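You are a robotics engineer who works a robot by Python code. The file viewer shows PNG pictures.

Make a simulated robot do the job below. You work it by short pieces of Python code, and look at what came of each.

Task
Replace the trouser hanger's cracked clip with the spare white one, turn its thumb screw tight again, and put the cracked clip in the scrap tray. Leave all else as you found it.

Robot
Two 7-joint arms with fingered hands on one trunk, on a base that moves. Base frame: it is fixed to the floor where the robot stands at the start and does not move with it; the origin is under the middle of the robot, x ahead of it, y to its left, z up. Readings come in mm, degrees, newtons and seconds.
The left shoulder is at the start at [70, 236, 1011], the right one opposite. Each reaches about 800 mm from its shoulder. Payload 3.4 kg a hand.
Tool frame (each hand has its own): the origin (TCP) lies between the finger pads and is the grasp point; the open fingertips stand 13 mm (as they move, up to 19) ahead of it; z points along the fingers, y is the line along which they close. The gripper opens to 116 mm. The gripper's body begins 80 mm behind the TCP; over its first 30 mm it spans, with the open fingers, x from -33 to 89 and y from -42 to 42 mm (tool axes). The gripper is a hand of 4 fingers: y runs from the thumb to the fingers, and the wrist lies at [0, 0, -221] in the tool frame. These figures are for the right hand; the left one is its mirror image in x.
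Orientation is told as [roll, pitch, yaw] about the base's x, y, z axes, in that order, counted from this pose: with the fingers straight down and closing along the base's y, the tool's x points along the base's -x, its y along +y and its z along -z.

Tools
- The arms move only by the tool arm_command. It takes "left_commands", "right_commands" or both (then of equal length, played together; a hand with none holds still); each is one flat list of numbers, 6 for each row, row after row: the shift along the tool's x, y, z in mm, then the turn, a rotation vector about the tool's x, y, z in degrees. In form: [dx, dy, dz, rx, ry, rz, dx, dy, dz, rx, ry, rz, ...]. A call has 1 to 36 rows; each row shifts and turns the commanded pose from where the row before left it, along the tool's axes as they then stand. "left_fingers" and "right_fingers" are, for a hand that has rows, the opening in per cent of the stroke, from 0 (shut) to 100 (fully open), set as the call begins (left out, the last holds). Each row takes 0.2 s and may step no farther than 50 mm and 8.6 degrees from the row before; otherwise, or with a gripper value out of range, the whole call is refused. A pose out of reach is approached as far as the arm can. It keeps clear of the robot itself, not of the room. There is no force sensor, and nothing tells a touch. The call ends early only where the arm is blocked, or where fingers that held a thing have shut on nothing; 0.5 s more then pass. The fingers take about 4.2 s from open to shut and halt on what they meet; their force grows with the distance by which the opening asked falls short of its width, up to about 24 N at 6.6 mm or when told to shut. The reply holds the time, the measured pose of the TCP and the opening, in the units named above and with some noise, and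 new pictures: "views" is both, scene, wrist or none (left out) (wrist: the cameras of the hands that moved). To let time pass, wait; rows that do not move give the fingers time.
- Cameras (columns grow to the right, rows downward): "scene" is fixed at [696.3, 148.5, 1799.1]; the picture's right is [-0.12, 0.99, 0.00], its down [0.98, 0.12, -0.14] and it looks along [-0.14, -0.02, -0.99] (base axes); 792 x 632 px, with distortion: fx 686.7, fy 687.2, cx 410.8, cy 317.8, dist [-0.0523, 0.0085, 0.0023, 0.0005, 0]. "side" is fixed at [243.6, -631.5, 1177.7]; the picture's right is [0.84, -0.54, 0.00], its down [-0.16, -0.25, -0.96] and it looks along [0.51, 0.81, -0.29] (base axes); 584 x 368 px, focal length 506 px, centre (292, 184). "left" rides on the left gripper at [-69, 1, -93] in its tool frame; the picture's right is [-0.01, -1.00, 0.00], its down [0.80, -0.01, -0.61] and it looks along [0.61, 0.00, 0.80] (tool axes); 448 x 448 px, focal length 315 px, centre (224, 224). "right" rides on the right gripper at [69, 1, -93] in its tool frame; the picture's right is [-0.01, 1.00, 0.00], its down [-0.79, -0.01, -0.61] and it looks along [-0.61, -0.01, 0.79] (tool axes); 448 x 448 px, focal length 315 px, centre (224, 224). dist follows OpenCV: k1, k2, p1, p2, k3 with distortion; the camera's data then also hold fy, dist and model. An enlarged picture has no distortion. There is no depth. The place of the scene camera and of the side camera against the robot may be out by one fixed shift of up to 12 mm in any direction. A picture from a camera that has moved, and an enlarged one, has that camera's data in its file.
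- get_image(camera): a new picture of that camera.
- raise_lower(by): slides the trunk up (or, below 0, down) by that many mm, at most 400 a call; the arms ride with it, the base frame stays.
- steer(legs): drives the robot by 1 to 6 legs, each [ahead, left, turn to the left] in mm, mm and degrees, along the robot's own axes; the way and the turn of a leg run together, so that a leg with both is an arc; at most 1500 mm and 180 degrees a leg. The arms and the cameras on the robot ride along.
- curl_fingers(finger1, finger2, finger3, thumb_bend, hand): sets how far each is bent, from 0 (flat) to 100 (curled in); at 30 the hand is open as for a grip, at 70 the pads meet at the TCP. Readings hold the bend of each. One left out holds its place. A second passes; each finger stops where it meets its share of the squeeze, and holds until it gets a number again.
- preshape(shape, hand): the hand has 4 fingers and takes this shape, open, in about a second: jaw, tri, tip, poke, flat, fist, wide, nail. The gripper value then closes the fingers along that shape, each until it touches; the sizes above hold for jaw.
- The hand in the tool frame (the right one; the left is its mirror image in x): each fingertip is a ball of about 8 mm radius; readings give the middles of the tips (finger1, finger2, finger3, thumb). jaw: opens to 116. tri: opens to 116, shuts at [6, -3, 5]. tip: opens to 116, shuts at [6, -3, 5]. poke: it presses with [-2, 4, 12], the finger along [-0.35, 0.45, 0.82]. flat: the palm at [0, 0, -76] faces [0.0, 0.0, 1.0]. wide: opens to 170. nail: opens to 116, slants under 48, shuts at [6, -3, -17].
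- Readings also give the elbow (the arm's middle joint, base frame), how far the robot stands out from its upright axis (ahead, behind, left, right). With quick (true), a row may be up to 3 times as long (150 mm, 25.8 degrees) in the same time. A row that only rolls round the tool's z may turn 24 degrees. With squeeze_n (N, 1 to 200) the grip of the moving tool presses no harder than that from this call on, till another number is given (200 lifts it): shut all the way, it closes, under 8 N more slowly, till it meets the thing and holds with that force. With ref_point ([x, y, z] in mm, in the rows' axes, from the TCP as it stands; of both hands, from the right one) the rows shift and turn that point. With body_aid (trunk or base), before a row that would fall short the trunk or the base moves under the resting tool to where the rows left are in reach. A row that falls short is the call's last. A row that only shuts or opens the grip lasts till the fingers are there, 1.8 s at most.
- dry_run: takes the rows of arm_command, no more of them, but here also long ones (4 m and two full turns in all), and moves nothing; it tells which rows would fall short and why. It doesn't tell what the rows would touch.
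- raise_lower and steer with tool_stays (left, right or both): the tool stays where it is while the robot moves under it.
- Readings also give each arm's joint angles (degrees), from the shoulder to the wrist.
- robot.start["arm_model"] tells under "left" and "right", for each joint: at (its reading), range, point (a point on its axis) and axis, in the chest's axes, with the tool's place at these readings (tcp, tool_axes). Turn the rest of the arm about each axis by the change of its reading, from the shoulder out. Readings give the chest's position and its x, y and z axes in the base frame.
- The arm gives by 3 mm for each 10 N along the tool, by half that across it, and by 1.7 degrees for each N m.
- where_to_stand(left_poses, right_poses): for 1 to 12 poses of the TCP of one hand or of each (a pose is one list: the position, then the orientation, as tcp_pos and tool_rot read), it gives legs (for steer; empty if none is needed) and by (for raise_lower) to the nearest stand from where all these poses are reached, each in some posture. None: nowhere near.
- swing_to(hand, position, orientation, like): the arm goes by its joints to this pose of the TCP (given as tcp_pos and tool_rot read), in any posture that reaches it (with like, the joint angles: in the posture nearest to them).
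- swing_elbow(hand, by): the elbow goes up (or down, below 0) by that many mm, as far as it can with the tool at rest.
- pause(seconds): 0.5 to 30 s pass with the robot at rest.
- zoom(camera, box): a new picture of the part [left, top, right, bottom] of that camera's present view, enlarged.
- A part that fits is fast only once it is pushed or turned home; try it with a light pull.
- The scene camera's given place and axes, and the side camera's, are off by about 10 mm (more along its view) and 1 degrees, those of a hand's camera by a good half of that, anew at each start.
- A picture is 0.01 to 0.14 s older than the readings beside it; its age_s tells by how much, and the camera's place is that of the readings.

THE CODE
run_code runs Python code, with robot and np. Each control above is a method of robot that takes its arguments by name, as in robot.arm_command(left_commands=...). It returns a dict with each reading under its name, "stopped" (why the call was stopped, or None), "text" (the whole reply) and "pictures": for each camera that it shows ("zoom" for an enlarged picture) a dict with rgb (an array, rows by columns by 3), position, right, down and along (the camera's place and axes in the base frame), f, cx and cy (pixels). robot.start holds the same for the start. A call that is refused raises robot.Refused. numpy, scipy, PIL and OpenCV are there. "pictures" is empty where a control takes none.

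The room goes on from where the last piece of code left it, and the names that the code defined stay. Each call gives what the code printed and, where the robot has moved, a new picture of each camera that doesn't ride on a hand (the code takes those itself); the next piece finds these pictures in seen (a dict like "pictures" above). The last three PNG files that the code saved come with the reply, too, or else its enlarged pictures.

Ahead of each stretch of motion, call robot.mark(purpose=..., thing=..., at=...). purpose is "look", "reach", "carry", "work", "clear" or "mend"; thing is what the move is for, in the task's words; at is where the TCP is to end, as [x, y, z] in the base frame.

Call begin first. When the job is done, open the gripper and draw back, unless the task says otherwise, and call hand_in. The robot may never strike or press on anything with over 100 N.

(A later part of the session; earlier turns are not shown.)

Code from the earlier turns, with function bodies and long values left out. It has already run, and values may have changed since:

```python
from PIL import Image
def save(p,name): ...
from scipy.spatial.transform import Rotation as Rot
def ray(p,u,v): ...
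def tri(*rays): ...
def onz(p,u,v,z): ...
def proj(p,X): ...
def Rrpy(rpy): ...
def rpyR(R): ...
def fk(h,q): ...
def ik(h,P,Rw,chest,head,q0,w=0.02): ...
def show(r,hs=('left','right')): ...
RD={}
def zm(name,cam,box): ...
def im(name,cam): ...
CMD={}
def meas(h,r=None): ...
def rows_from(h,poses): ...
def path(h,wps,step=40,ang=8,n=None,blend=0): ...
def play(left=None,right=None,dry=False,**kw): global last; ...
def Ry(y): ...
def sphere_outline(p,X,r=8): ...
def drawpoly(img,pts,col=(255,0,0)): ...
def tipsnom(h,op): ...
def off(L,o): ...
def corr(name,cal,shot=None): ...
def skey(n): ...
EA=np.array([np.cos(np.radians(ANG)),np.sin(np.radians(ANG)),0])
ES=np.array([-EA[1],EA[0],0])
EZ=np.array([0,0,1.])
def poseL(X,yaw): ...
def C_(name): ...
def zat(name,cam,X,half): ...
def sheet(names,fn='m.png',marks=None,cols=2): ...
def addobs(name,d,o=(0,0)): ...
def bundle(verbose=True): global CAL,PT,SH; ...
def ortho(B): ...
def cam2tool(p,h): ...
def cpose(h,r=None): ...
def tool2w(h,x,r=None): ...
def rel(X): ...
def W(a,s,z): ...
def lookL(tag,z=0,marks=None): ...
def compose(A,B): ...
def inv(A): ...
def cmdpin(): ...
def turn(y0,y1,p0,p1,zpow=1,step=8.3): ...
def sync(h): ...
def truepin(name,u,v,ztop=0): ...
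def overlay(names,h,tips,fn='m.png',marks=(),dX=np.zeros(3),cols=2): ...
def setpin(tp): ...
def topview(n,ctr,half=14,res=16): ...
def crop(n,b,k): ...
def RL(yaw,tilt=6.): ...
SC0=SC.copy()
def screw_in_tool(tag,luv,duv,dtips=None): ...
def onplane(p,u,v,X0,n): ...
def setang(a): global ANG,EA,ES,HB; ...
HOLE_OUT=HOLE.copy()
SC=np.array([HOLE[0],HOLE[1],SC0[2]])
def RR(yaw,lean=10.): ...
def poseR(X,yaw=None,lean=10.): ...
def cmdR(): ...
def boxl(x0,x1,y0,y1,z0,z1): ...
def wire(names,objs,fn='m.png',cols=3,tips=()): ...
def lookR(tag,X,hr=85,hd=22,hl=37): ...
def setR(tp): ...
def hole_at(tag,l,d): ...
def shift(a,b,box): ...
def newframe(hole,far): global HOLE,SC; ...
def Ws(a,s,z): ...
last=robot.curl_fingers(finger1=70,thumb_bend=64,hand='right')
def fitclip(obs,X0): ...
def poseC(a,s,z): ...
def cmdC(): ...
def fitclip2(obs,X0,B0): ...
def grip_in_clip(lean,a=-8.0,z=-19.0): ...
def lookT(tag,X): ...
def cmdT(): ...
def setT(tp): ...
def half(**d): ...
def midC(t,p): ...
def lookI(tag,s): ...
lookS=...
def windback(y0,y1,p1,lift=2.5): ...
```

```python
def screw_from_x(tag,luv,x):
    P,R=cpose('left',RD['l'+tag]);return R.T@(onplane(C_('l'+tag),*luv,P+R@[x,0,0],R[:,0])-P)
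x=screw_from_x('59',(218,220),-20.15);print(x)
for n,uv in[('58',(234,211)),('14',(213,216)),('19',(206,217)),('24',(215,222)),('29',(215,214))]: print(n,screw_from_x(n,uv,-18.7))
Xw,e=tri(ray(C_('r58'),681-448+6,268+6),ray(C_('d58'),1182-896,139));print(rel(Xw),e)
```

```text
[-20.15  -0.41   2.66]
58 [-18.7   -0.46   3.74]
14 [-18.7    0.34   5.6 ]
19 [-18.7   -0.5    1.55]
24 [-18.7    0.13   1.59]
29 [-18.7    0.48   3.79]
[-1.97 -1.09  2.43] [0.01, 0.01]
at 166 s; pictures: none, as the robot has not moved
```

```python
SC=np.array([Xw[0],Xw[1],SC0[2]])+EA*0.6+ES*0.6
x=np.array([-20.3,-0.4,1.8])
R=CMD['left'][1];CMD['left']=(SC+EZ*2.15-R@x,R);print(cmdpin())
play(left=[poseL(W(0.3,0,0.3),145)]*5,left_fingers=0,squeeze_n=10);show(last,['left'])
lookS('60')
play(left=turn(145,-130,cmdpin(),[0.5,0,-0.3]));show(last,['left'])
lookS('61')
sheet(['l60','r60','d60','l61','r61','d61'],cols=3)
```

```text
[ 1.16 -1.73 -0.85]
t 167.1 stopped None
left [745.4, 139.5, 909.2] [0.1, 6.4, 145.2] open 9.7 tri q [106.3, 6.6, -119.9, 88.6, -74.9, 58.0, 121.7]
   tips [[-18.3, 14.7, 3.4], [19.1, 5.8, 4.8], [19.9, -6.3, 2.8], [-19.0, -13.3, 3.7]] bend [65.0, 71.0, 71.0, 65.0]
pinch rel [ 0.16  1.92 -0.03] read [0.38 2.26 0.86] cmd [ 0.3 -0.   0.3]
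t 174.4 stopped None
left [742.3, 164.0, 907.5] [0.4, 6.1, -129.7] open 10.0 tri q [95.3, 9.8, -107.2, 87.4, -89.6, 76.6, -150.8]
   tips [[-18.6, 13.5, 4.2], [18.0, 6.2, 2.9], [18.9, -5.2, 3.3], [-19.0, -13.3, 3.7]] bend [66.0, 71.0, 71.0, 65.0]
pinch rel [ 0.68  0.82 -1.01] read [ 0.75  2.67 -0.75] cmd [ 0.5 -0.  -0.3]
at 174 s; pictures: scene, side, m.png
```

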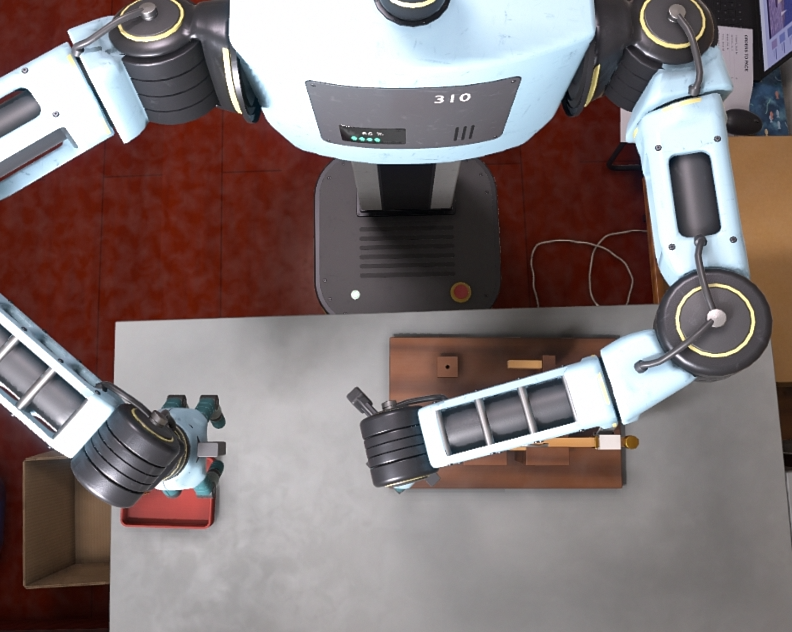

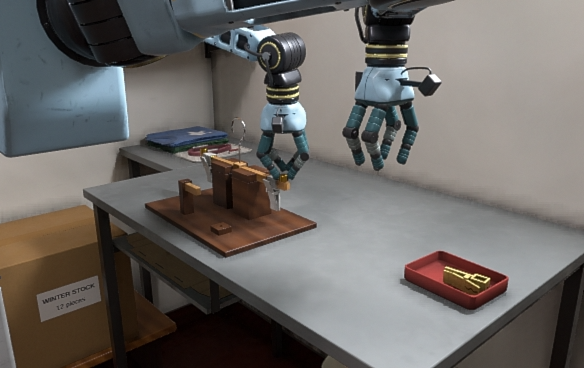

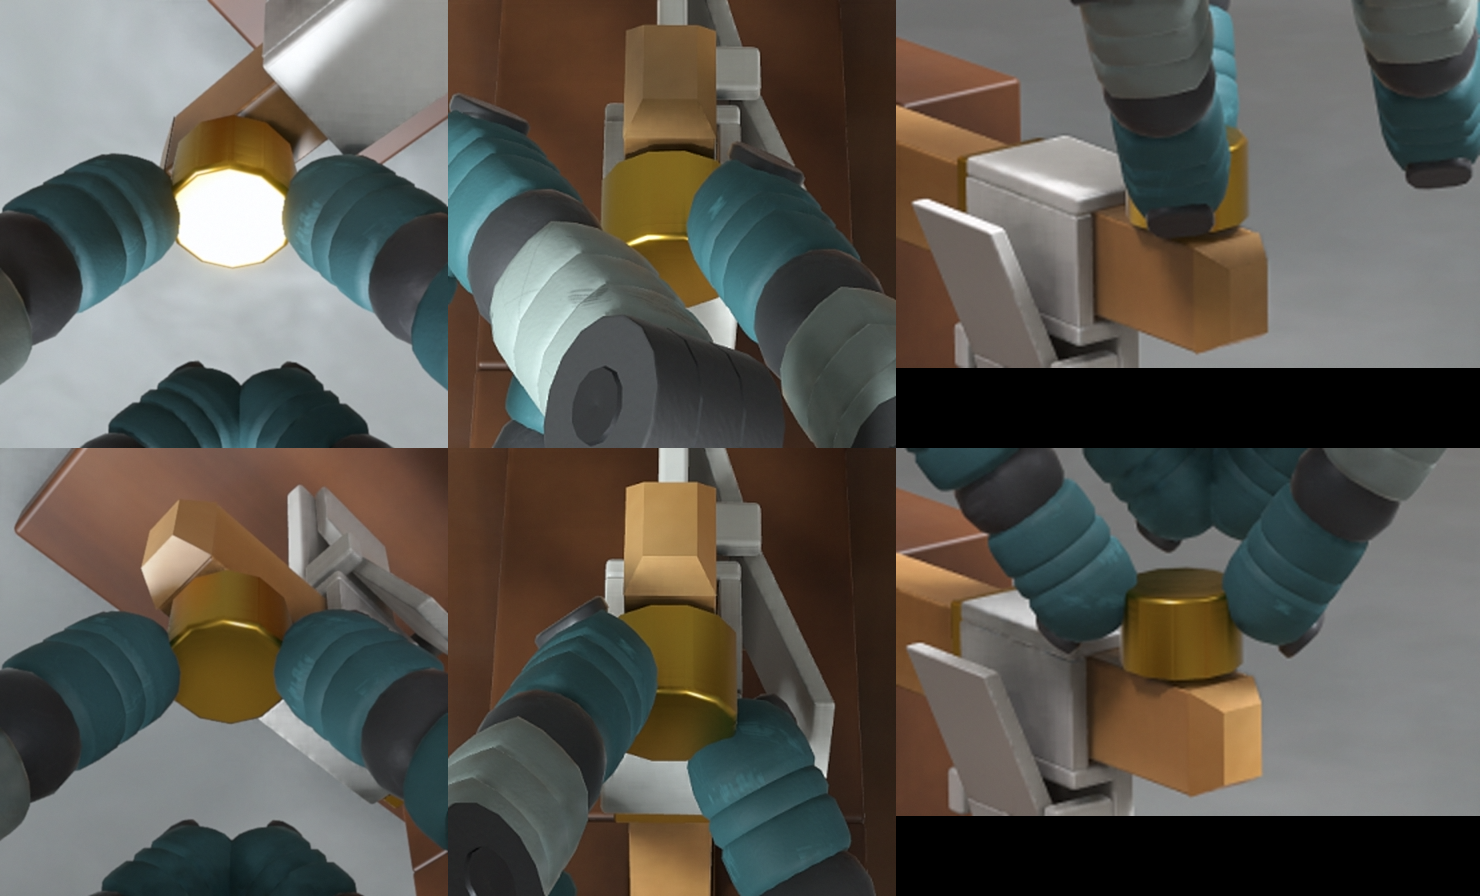

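```python
windback(-130,145,[0.2,0.5,-0.1])
lookS('62')
overlay(['l62','r62','d62'],'left',tipsnom('left',26)[[0,3]],marks=[SC+EZ*1.4],cols=3)
```

```text
t 180.0 stopped None
left [746.2, 139.6, 906.3] [0.0, 6.2, 145.5] open 25.7 tri q [105.8, 7.0, -119.5, 88.8, -75.7, 58.5, 122.3]
   tips [[-19.0, 21.1, 4.9], [19.3, 20.7, 4.4], [19.3, -21.3, 4.4], [-18.9, -21.1, 5.0]] bend [61.0, 61.0, 61.0, 61.0]
pinch rel [-1.05  1.76 -0.  ] read [ 1.11  2.22 -1.98] cmd [ 0.2  0.5 -0.1]
at 180 s; pictures: scene, side, m.png
```

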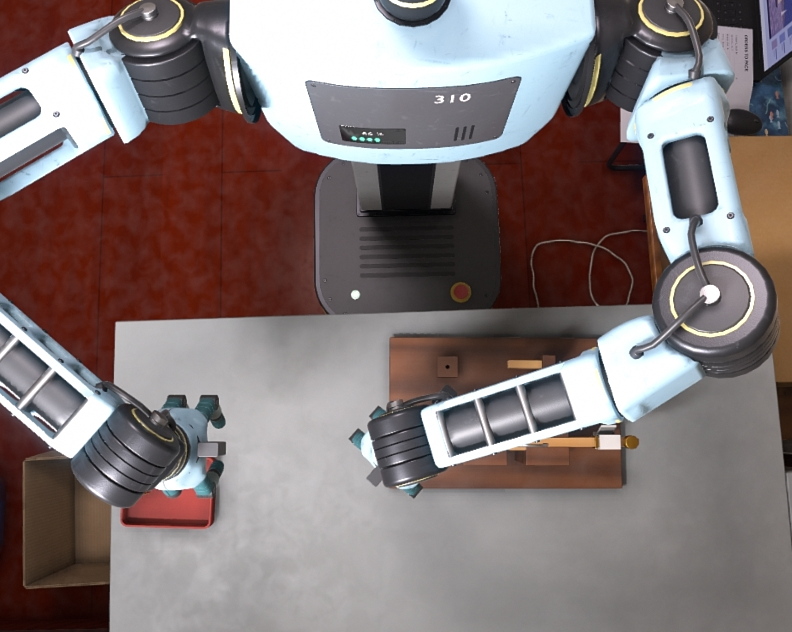

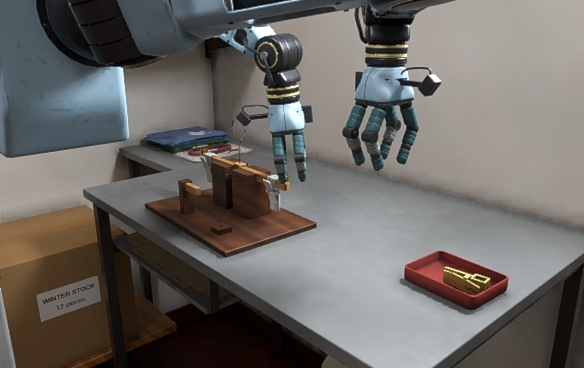

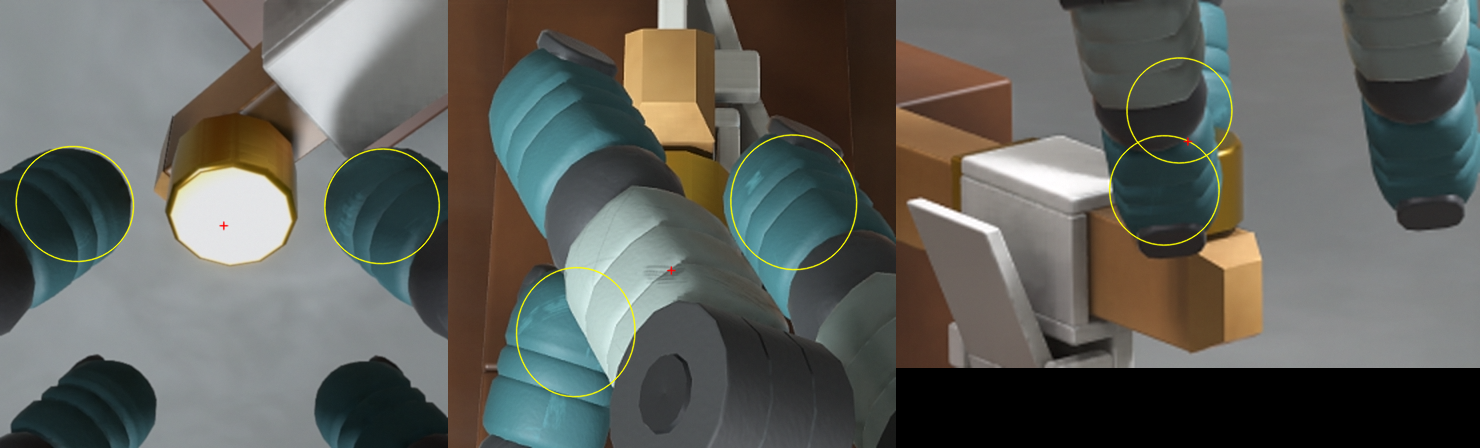

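```python
print(screw_from_x('62',(231,216),-17.55))
Xw,e=tri(ray(C_('r61'),670-448+6,726-448+6),ray(C_('d61'),1182-896,582-448));print(rel(Xw),e)
SC=np.array([Xw[0],Xw[1],SC0[2]])+EA*0.6+ES*0.6
x=np.array([-17.9,-0.4,3.0])
R=CMD['left'][1];CMD['left']=(SC+EZ*1.4-R@x,R);print(cmdpin())
play(left=[poseL(W(0,0,-0.25),145)]*5,left_fingers=0);show(last,['left'])
lookS('63')
play(left=turn(145,-130,cmdpin(),[0.2,0,-1.3]));show(last,['left'])
lookS('64')
sheet(['l63','r63','d63','l64','r64','d64'],cols=3)
```

```text
[-17.55  -0.27   4.7 ]
[-0.54  0.77  2.59] [0.13, 0.13]
[-0.7  -0.04 -0.66]
t 182.5 stopped None
left [745.5, 139.6, 906.1] [0.0, 6.2, 145.4] open 9.6 tri q [105.8, 7.0, -119.4, 88.6, -75.6, 58.6, 121.9]
   tips [[-19.3, 14.6, 4.1], [19.3, 6.0, 3.8], [18.5, -5.3, 4.3], [-18.3, -13.7, 4.4]] bend [65.0, 71.0, 72.0, 65.0]
pinch rel [-1.11  0.93 -0.18] read [ 0.37  0.96 -2.18] cmd [ 0.    0.   -0.25]
t 189.8 stopped None
left [744.3, 164.1, 906.6] [0.0, 6.1, -129.6] open 9.8 tri q [95.2, 9.7, -107.2, 87.1, -89.6, 76.8, -151.0]
   tips [[-19.3, 14.6, 4.1], [19.3, 6.0, 3.8], [18.5, -5.3, 4.3], [-18.4, -13.8, 4.1]] bend [66.0, 71.0, 72.0, 65.0]
pinch rel [-0.19  0.51 -1.35] read [ 2.68  1.15 -1.65] cmd [ 0.2  0.  -1.3]
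at 190 s; pictures: scene, side, m.png
```

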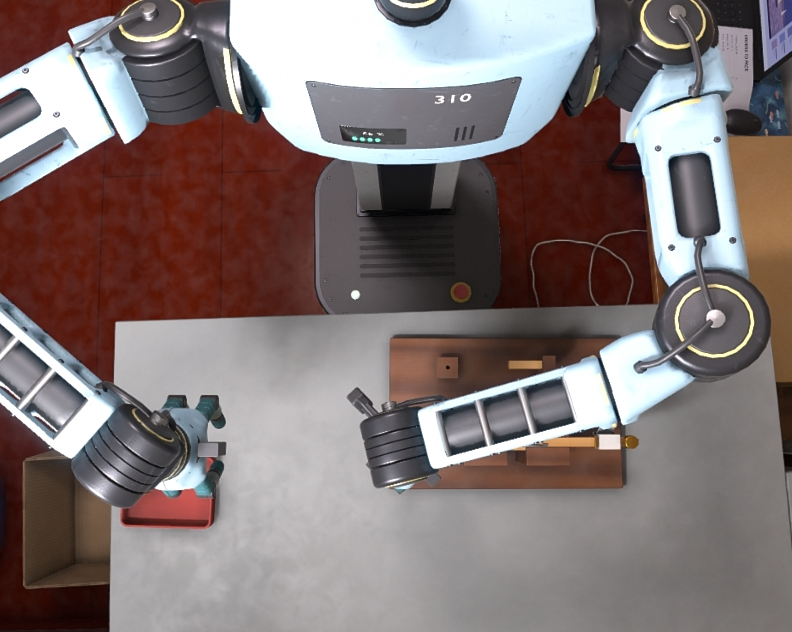

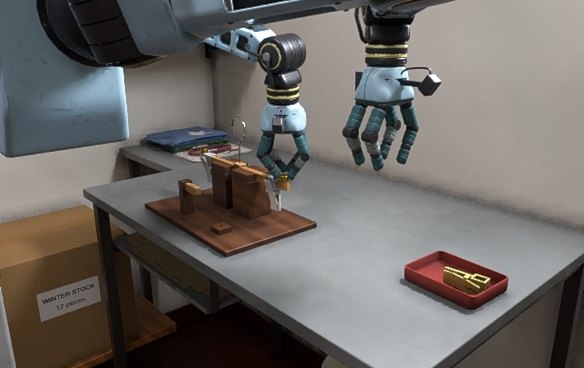

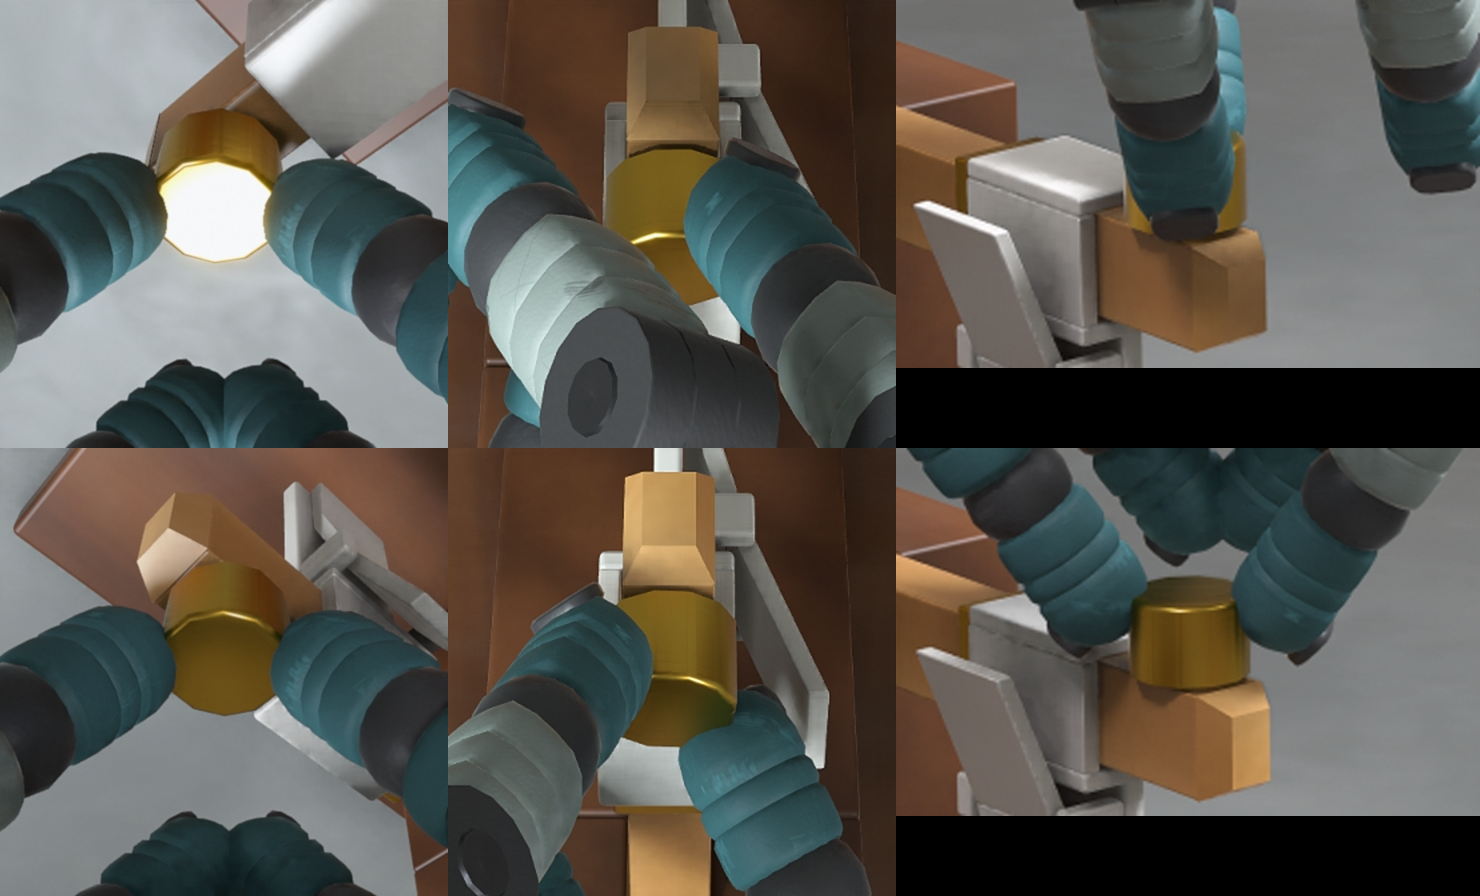

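```python
def rise(n,vt,vf,X,es):
    c=C_(n);a=onplane(c,220,vt,X-es*14,es);b=onplane(c,220,vf,X+es*8.6,es);return b[2]-a[2]
es0=np.array([-.158,.987,0]);r0=rise('r6',50+29/3,50+642/3,SC0,es0)
for n,a,b in[('r18',31,657),('r23',26,661),('r28',17,662)]: print(n,rise(n,50+a/3,50+b/3,HOLE_OUT,es0)-r0)
Image.fromarray(np.hstack([crop(n,[160,10,290,330],3) for n in['r58','r61','r64']])).save('b.png')
Image.fromarray(np.hstack([topview(n,SC) for n in['l61','l63','l64']])).save('a.png')
```

```text
r18 0.7825458442076751
r23 1.3618949768438142
r28 2.0774578578007095
at 190 s; pictures: b.png, a.png
```

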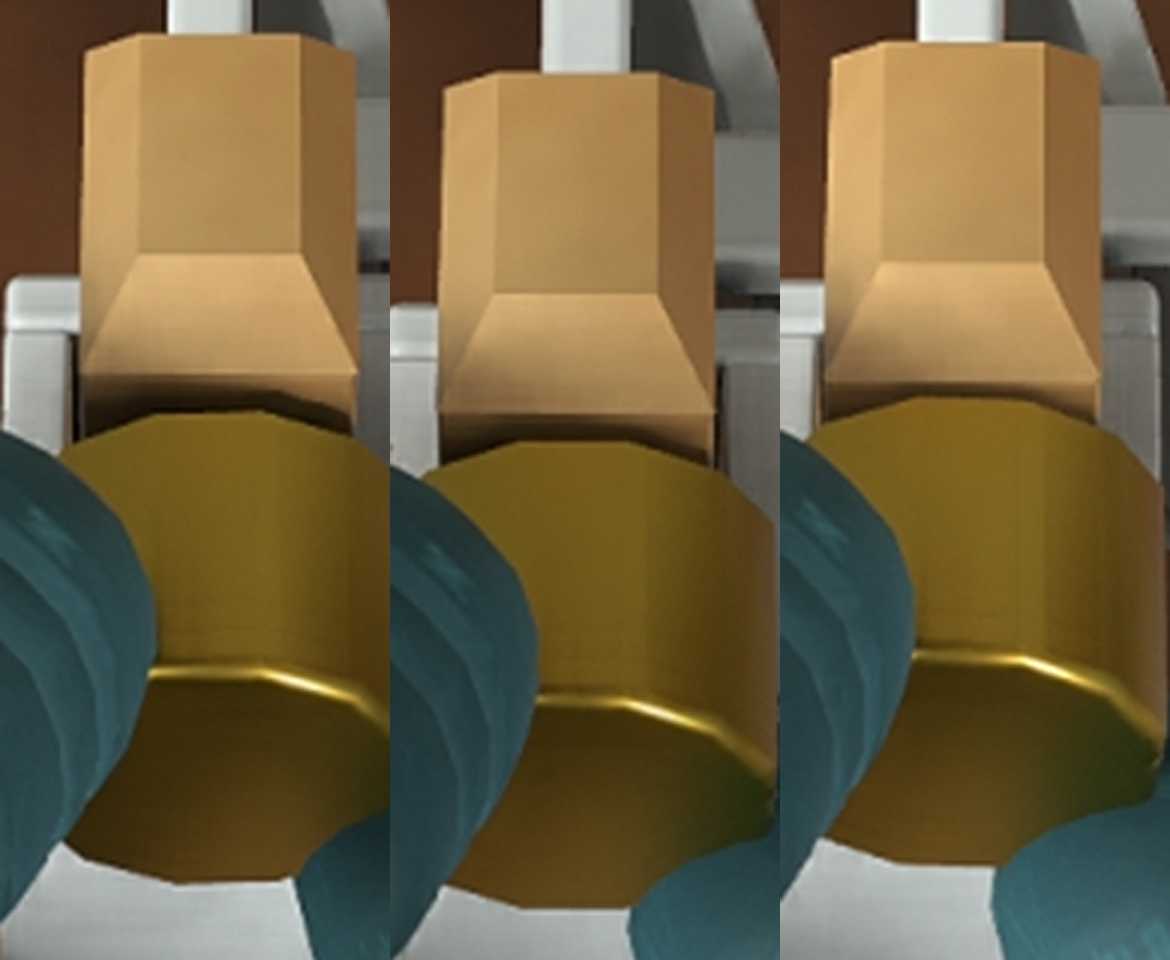

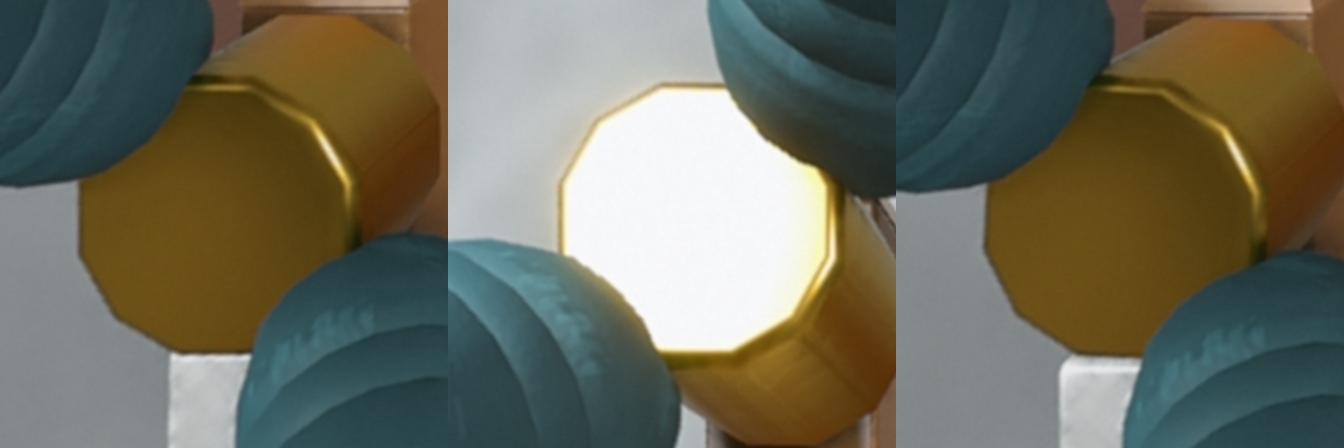

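```python
windback(-130,145,[0.4,0.0,-0.7])
lookS('65')
overlay(['l65','r65','d65'],'left',tipsnom('left',26)[[0,3]],marks=[SC+EZ*0.6],cols=3)
```

```text
t 195.4 stopped None
left [747.0, 140.1, 908.0] [0.0, 6.0, 145.3] open 27.1 tri q [106.2, 6.5, -119.8, 88.0, -74.6, 58.6, 121.3]
   tips [[-18.2, 21.1, 4.4], [19.2, 21.4, 3.8], [19.5, -20.4, 5.4], [-18.3, -20.7, 3.4]] bend [61.0, 61.0, 61.0, 60.0]
pinch rel [-0.29  0.58  1.02] read [ 1.93  1.31 -0.22] cmd [ 0.4 -0.  -0.7]
at 195 s; pictures: scene, side, m.png
```

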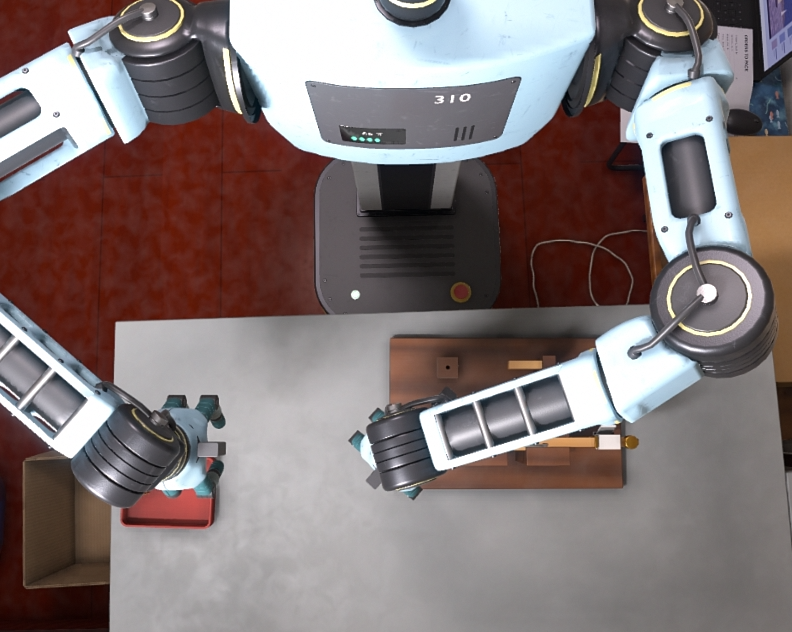

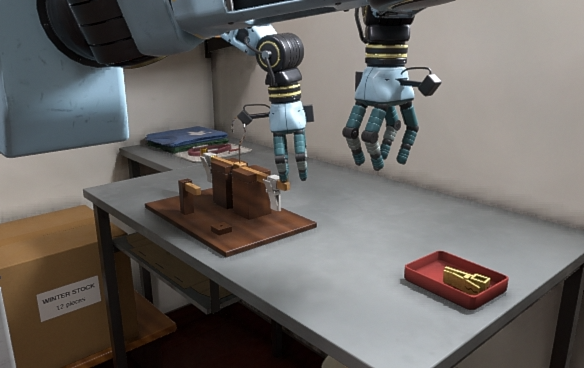

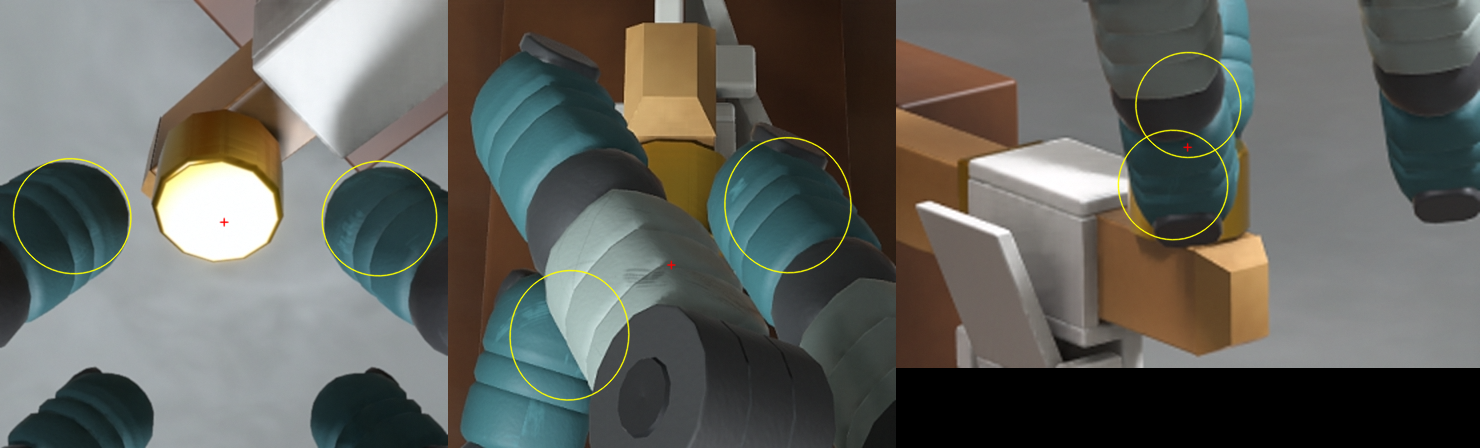

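```python
print(screw_from_x('65',(218,210),-19.0))
x=np.array([-19.3,1.2,5.5]);SC=W(0.6,0,0)
R=CMD['left'][1];CMD['left']=(SC+EZ*0.6-R@x,R);print(cmdpin())
play(left=[poseL(W(0,0,-1.2),145)]*5,left_fingers=0);show(last,['left'])
lookS('66')
```

```text
[-19.     1.26   7.17]
[1.22 0.38 1.17]
t 196.9 stopped None
left [744.9, 138.9, 904.8] [0.0, 6.0, 145.1] open 11.1 tri q [105.9, 6.2, -119.9, 87.9, -74.9, 58.3, 121.5]
   tips [[-18.8, 17.1, 4.2], [19.2, 8.8, 4.5], [18.8, -5.9, 5.0], [-17.8, -17.3, 5.3]] bend [64.0, 69.0, 71.0, 64.0]
pinch rel [ 0.2  -0.82 -2.94] read [-0.86  0.43 -3.42] cmd [ 0.   0.  -1.2]
at 197 s; pictures: scene, side, m.png
```

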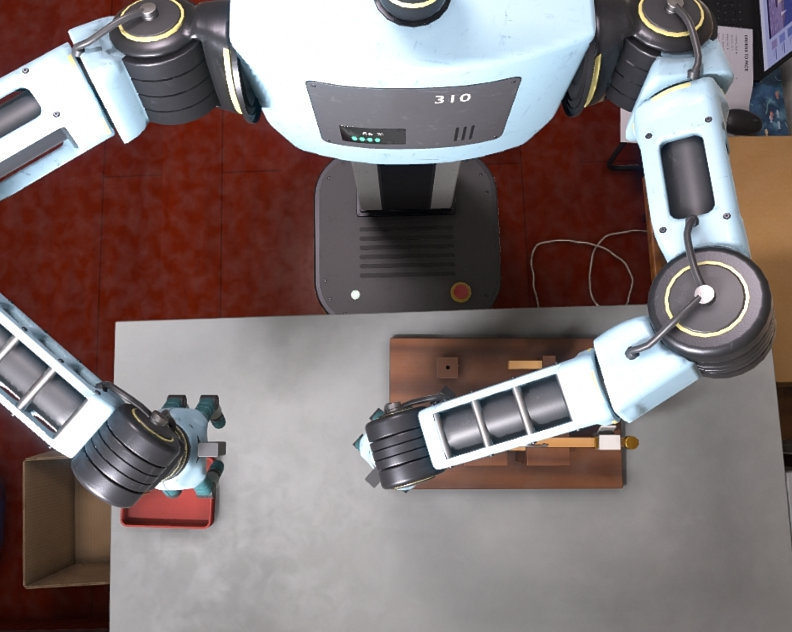

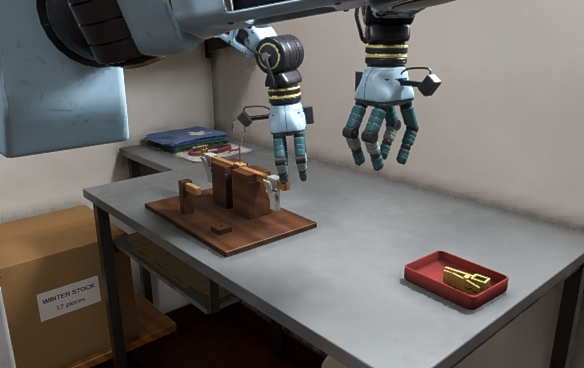

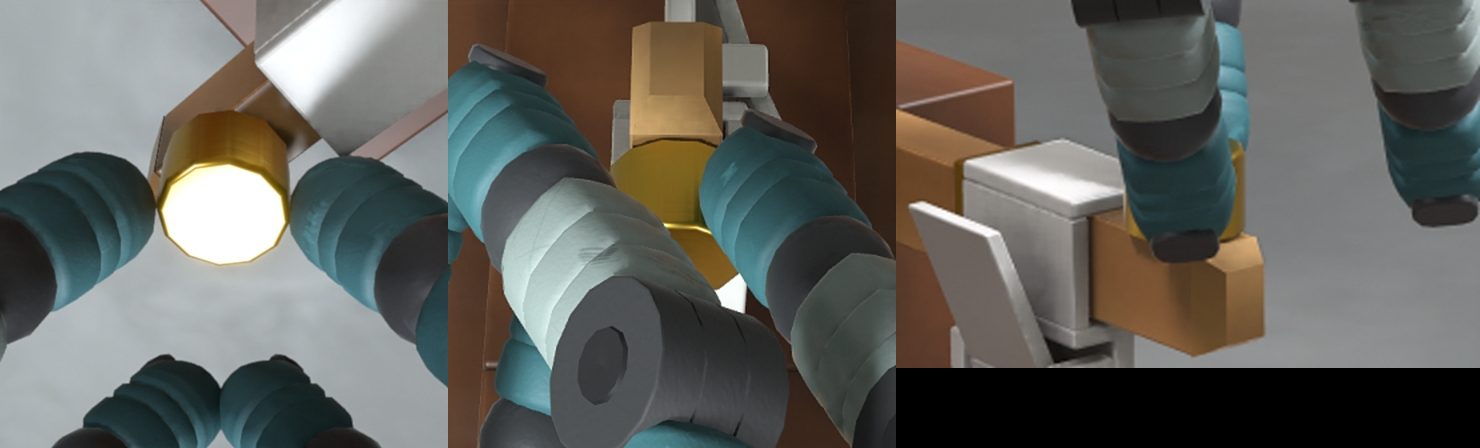

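```python
play(left=[poseL(W(0.2,0,-0.1),145)]*1,left_fingers=17);show(last,['left'])
lookS('67')
```

```text
t 197.7 stopped None
left [745.1, 140.2, 905.8] [0.0, 6.0, 145.2] open 19.2 tri q [106.0, 6.4, -119.9, 88.1, -74.9, 58.4, 121.4]
   tips [[-18.7, 19.3, 4.8], [19.5, 18.0, 5.2], [19.3, -17.7, 4.9], [-19.2, -17.8, 5.2]] bend [63.0, 63.0, 63.0, 63.0]
pinch rel [-0.25  0.27 -2.63] read [-0.52  1.67 -2.42] cmd [ 0.2  0.  -0.1]
at 198 s; pictures: scene, side, m.png
```

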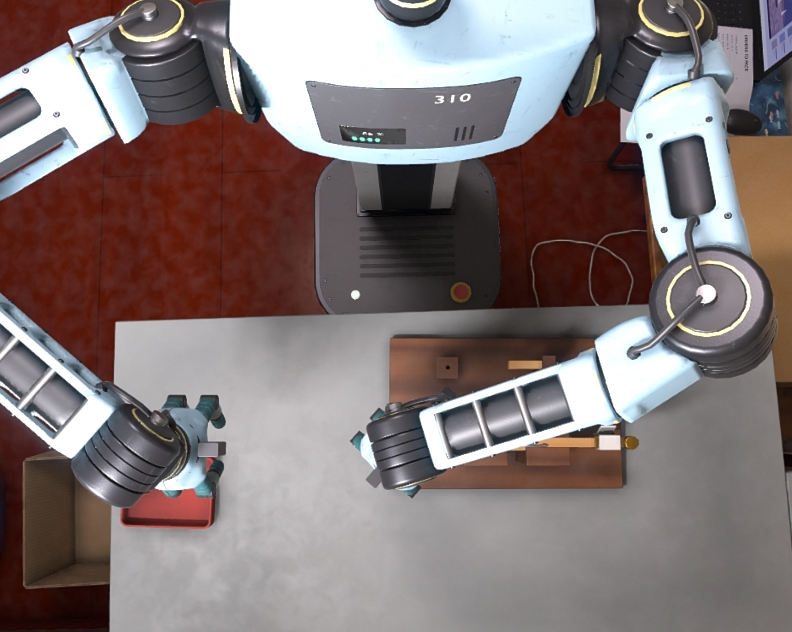

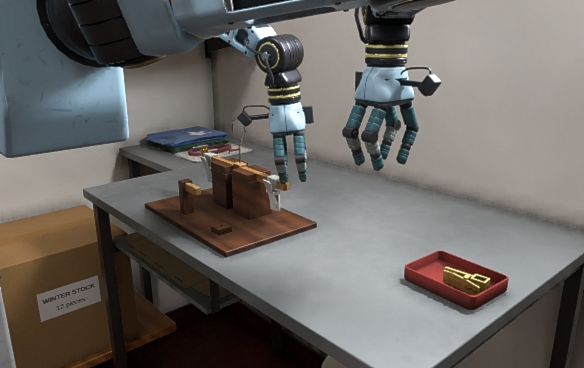

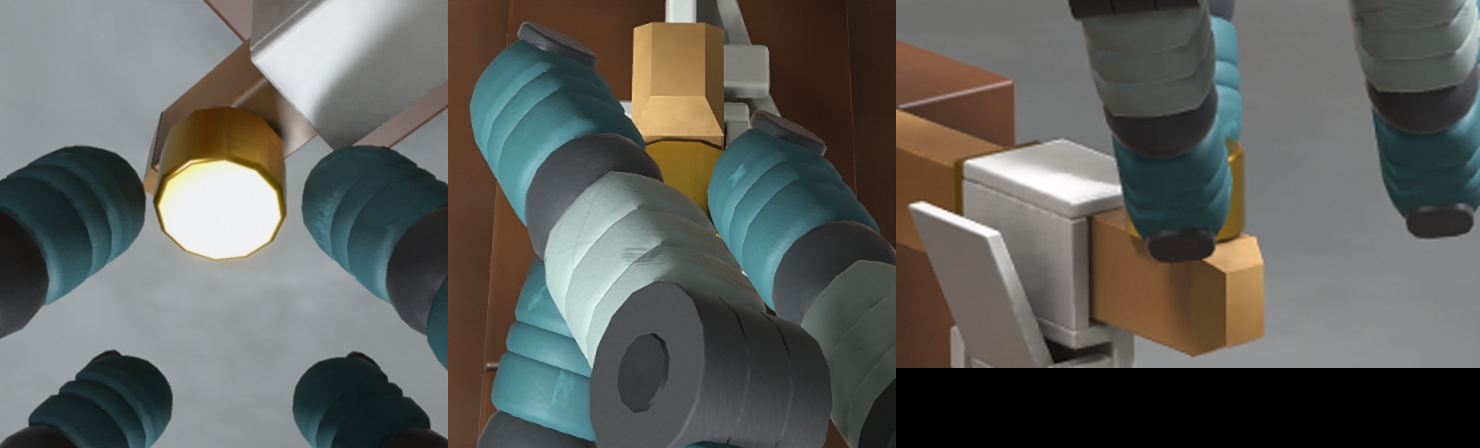

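```python
play(left=[poseL(W(0.4,-0.2,0.3),145)]*4,left_fingers=0);show(last,['left'])
lookS('68')
play(left=turn(145,-70,cmdpin(),[0.6,-0.2,-0.4]));show(last,['left'])
lookS('69')
sheet(['l68','r68','d68','l69','r69','d69'],cols=3)
Image.fromarray(np.hstack([topview(n,SC) for n in['l68','l69']])).save('a.png')
Image.fromarray(np.hstack([crop(n,[160,10,290,330],3) for n in['r64','r69']])).save('b.png')
```

```text
t 199.9 stopped None
left [745.8, 139.2, 908.0] [0.1, 6.0, 145.2] open 9.1 tri q [106.1, 6.4, -119.8, 88.2, -74.8, 58.4, 121.4]
   tips [[-19.2, 14.6, 4.8], [19.3, 5.4, 4.3], [18.6, -5.8, 4.5], [-17.4, -13.9, 3.4]] bend [66.0, 71.0, 71.0, 65.0]
pinch rel [-0.91  0.02 -0.34] read [ 0.04  0.58 -0.22] cmd [ 0.4 -0.2  0.3]
t 205.7 stopped None
left [725.2, 167.1, 907.5] [-0.2, 5.8, -69.7] open 8.8 tri q [95.5, 9.0, -107.7, 85.3, -83.3, 79.5, -93.8]
   tips [[-18.9, 15.2, 4.6], [19.2, 4.9, 4.4], [18.6, -5.8, 4.5], [-18.0, -13.1, 3.5]] bend [65.0, 71.0, 71.0, 65.0]
pinch rel [ 0.96  1.96 -0.68] read [ 0.69  1.38 -0.66] cmd [ 0.6 -0.2 -0.4]
at 206 s; pictures: scene, side, m.png, a.png, b.png
```

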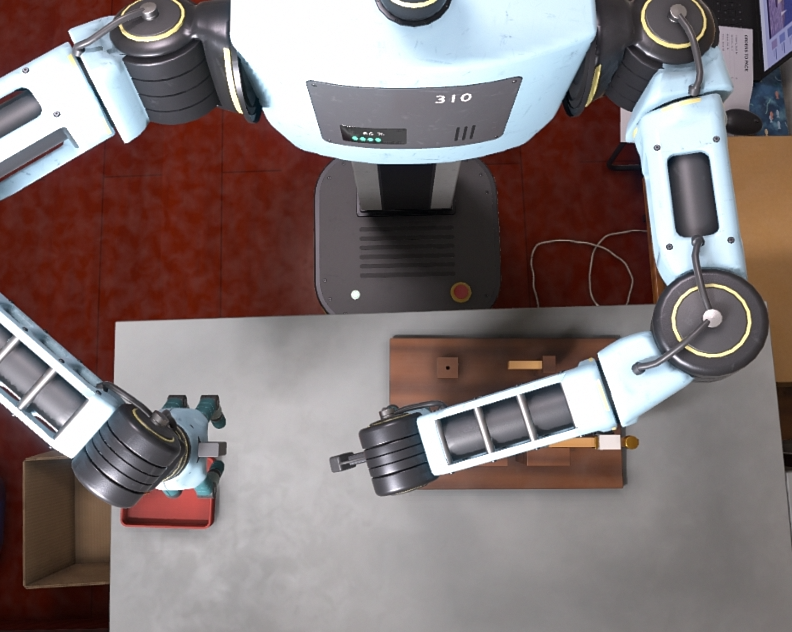

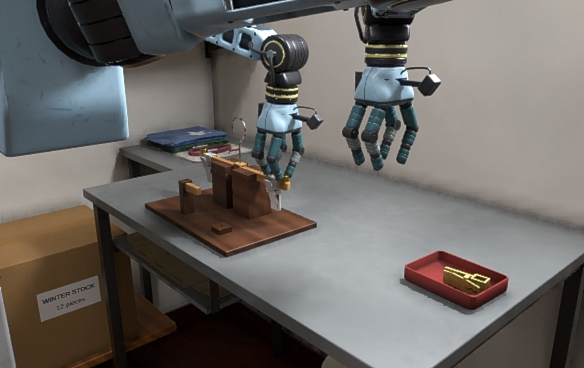

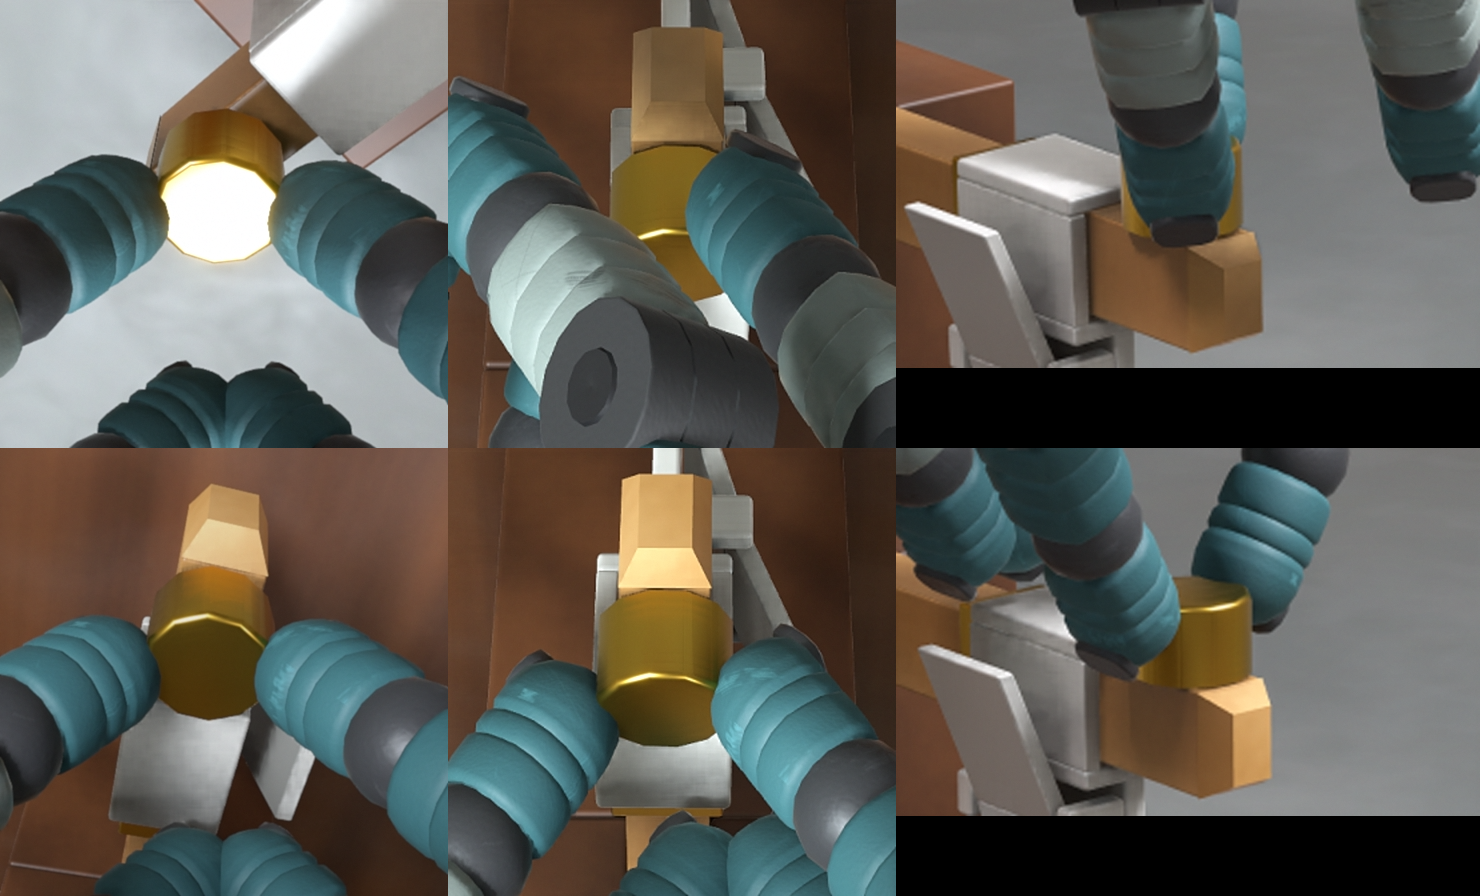

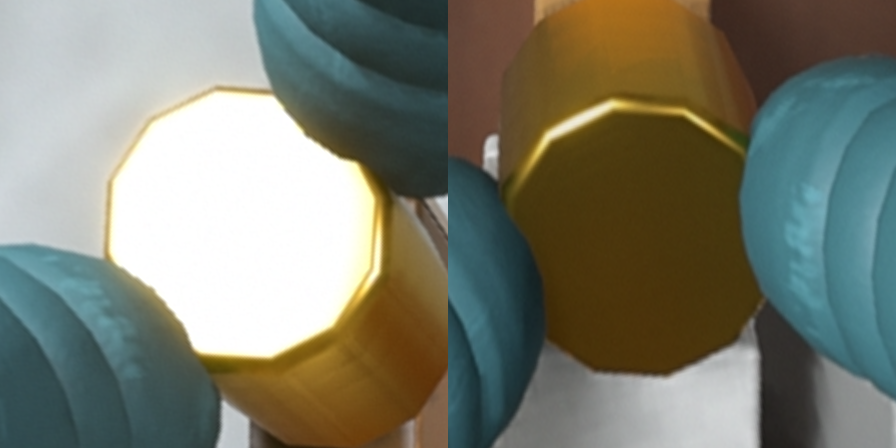

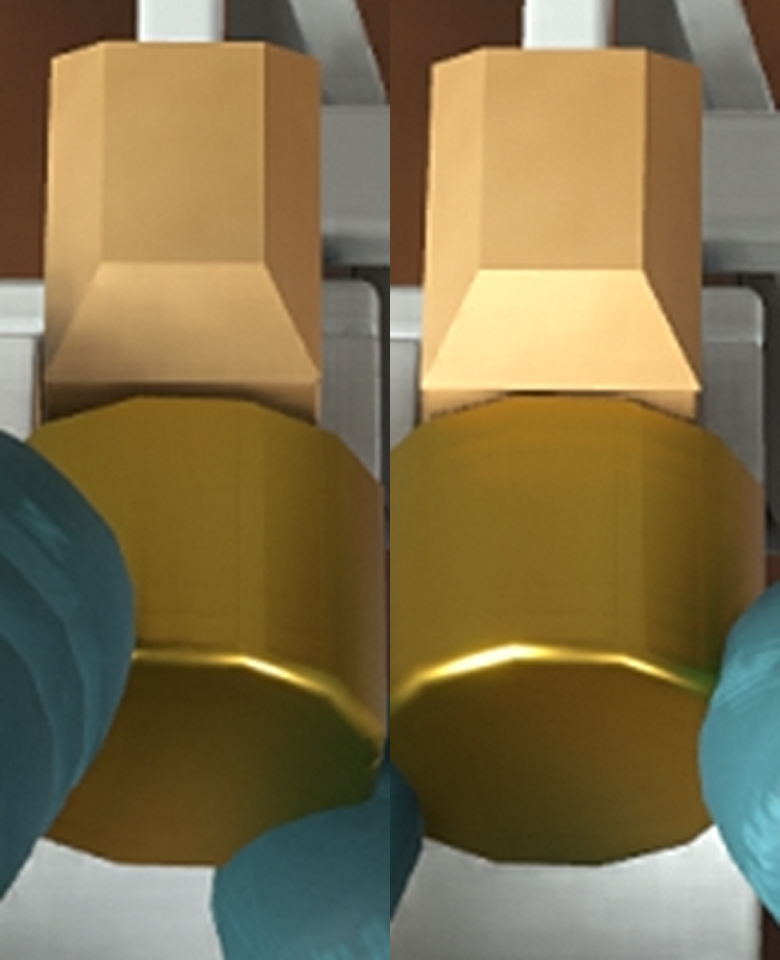

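```python
Xw,e=tri(ray(C_('r69'),665-448+6,710-448+6),ray(C_('d69'),1191-896,590-448));print(rel(Xw),e)
def RL(yaw,tilt=10.): return Ry(yaw)@Rot.from_euler('y',tilt,degrees=True).as_matrix()
pp=[CMD['left']]*3+path('left',[poseL(W(0.2,-0.6,-3.4),-55)],step=3,ang=6)
robot.mark(purpose='work',thing='thumb screw',at=poseL(W(0,0,-4),-110)[0].tolist())
play(left=pp,left_fingers=20);show(last,['left'])
lookS('70')
overlay(['l70','r70','d70'],'left',tipsnom('left',23.5)[[0,3]],marks=[SC],cols=3)
```

```text
[ 0.02 -0.8   1.48] [0.0, 0.0]
t 208.0 stopped None
left [721.6, 162.6, 905.0] [-0.1, 9.9, -54.5] open 23.8 tri q [94.7, 5.2, -108.1, 79.9, -80.3, 83.2, -80.6]
   tips [[-18.6, 20.2, 5.9], [19.4, 19.1, 4.9], [18.7, -20.2, 3.4], [-18.5, -19.7, 3.7]] bend [62.0, 62.0, 62.0, 61.0]
pinch rel [ 0.66  0.3  -5.49] read [ 0.75 -0.45 -4.43] cmd [ 0.2 -0.6 -3.4]
at 208 s; pictures: scene, side, m.png
```

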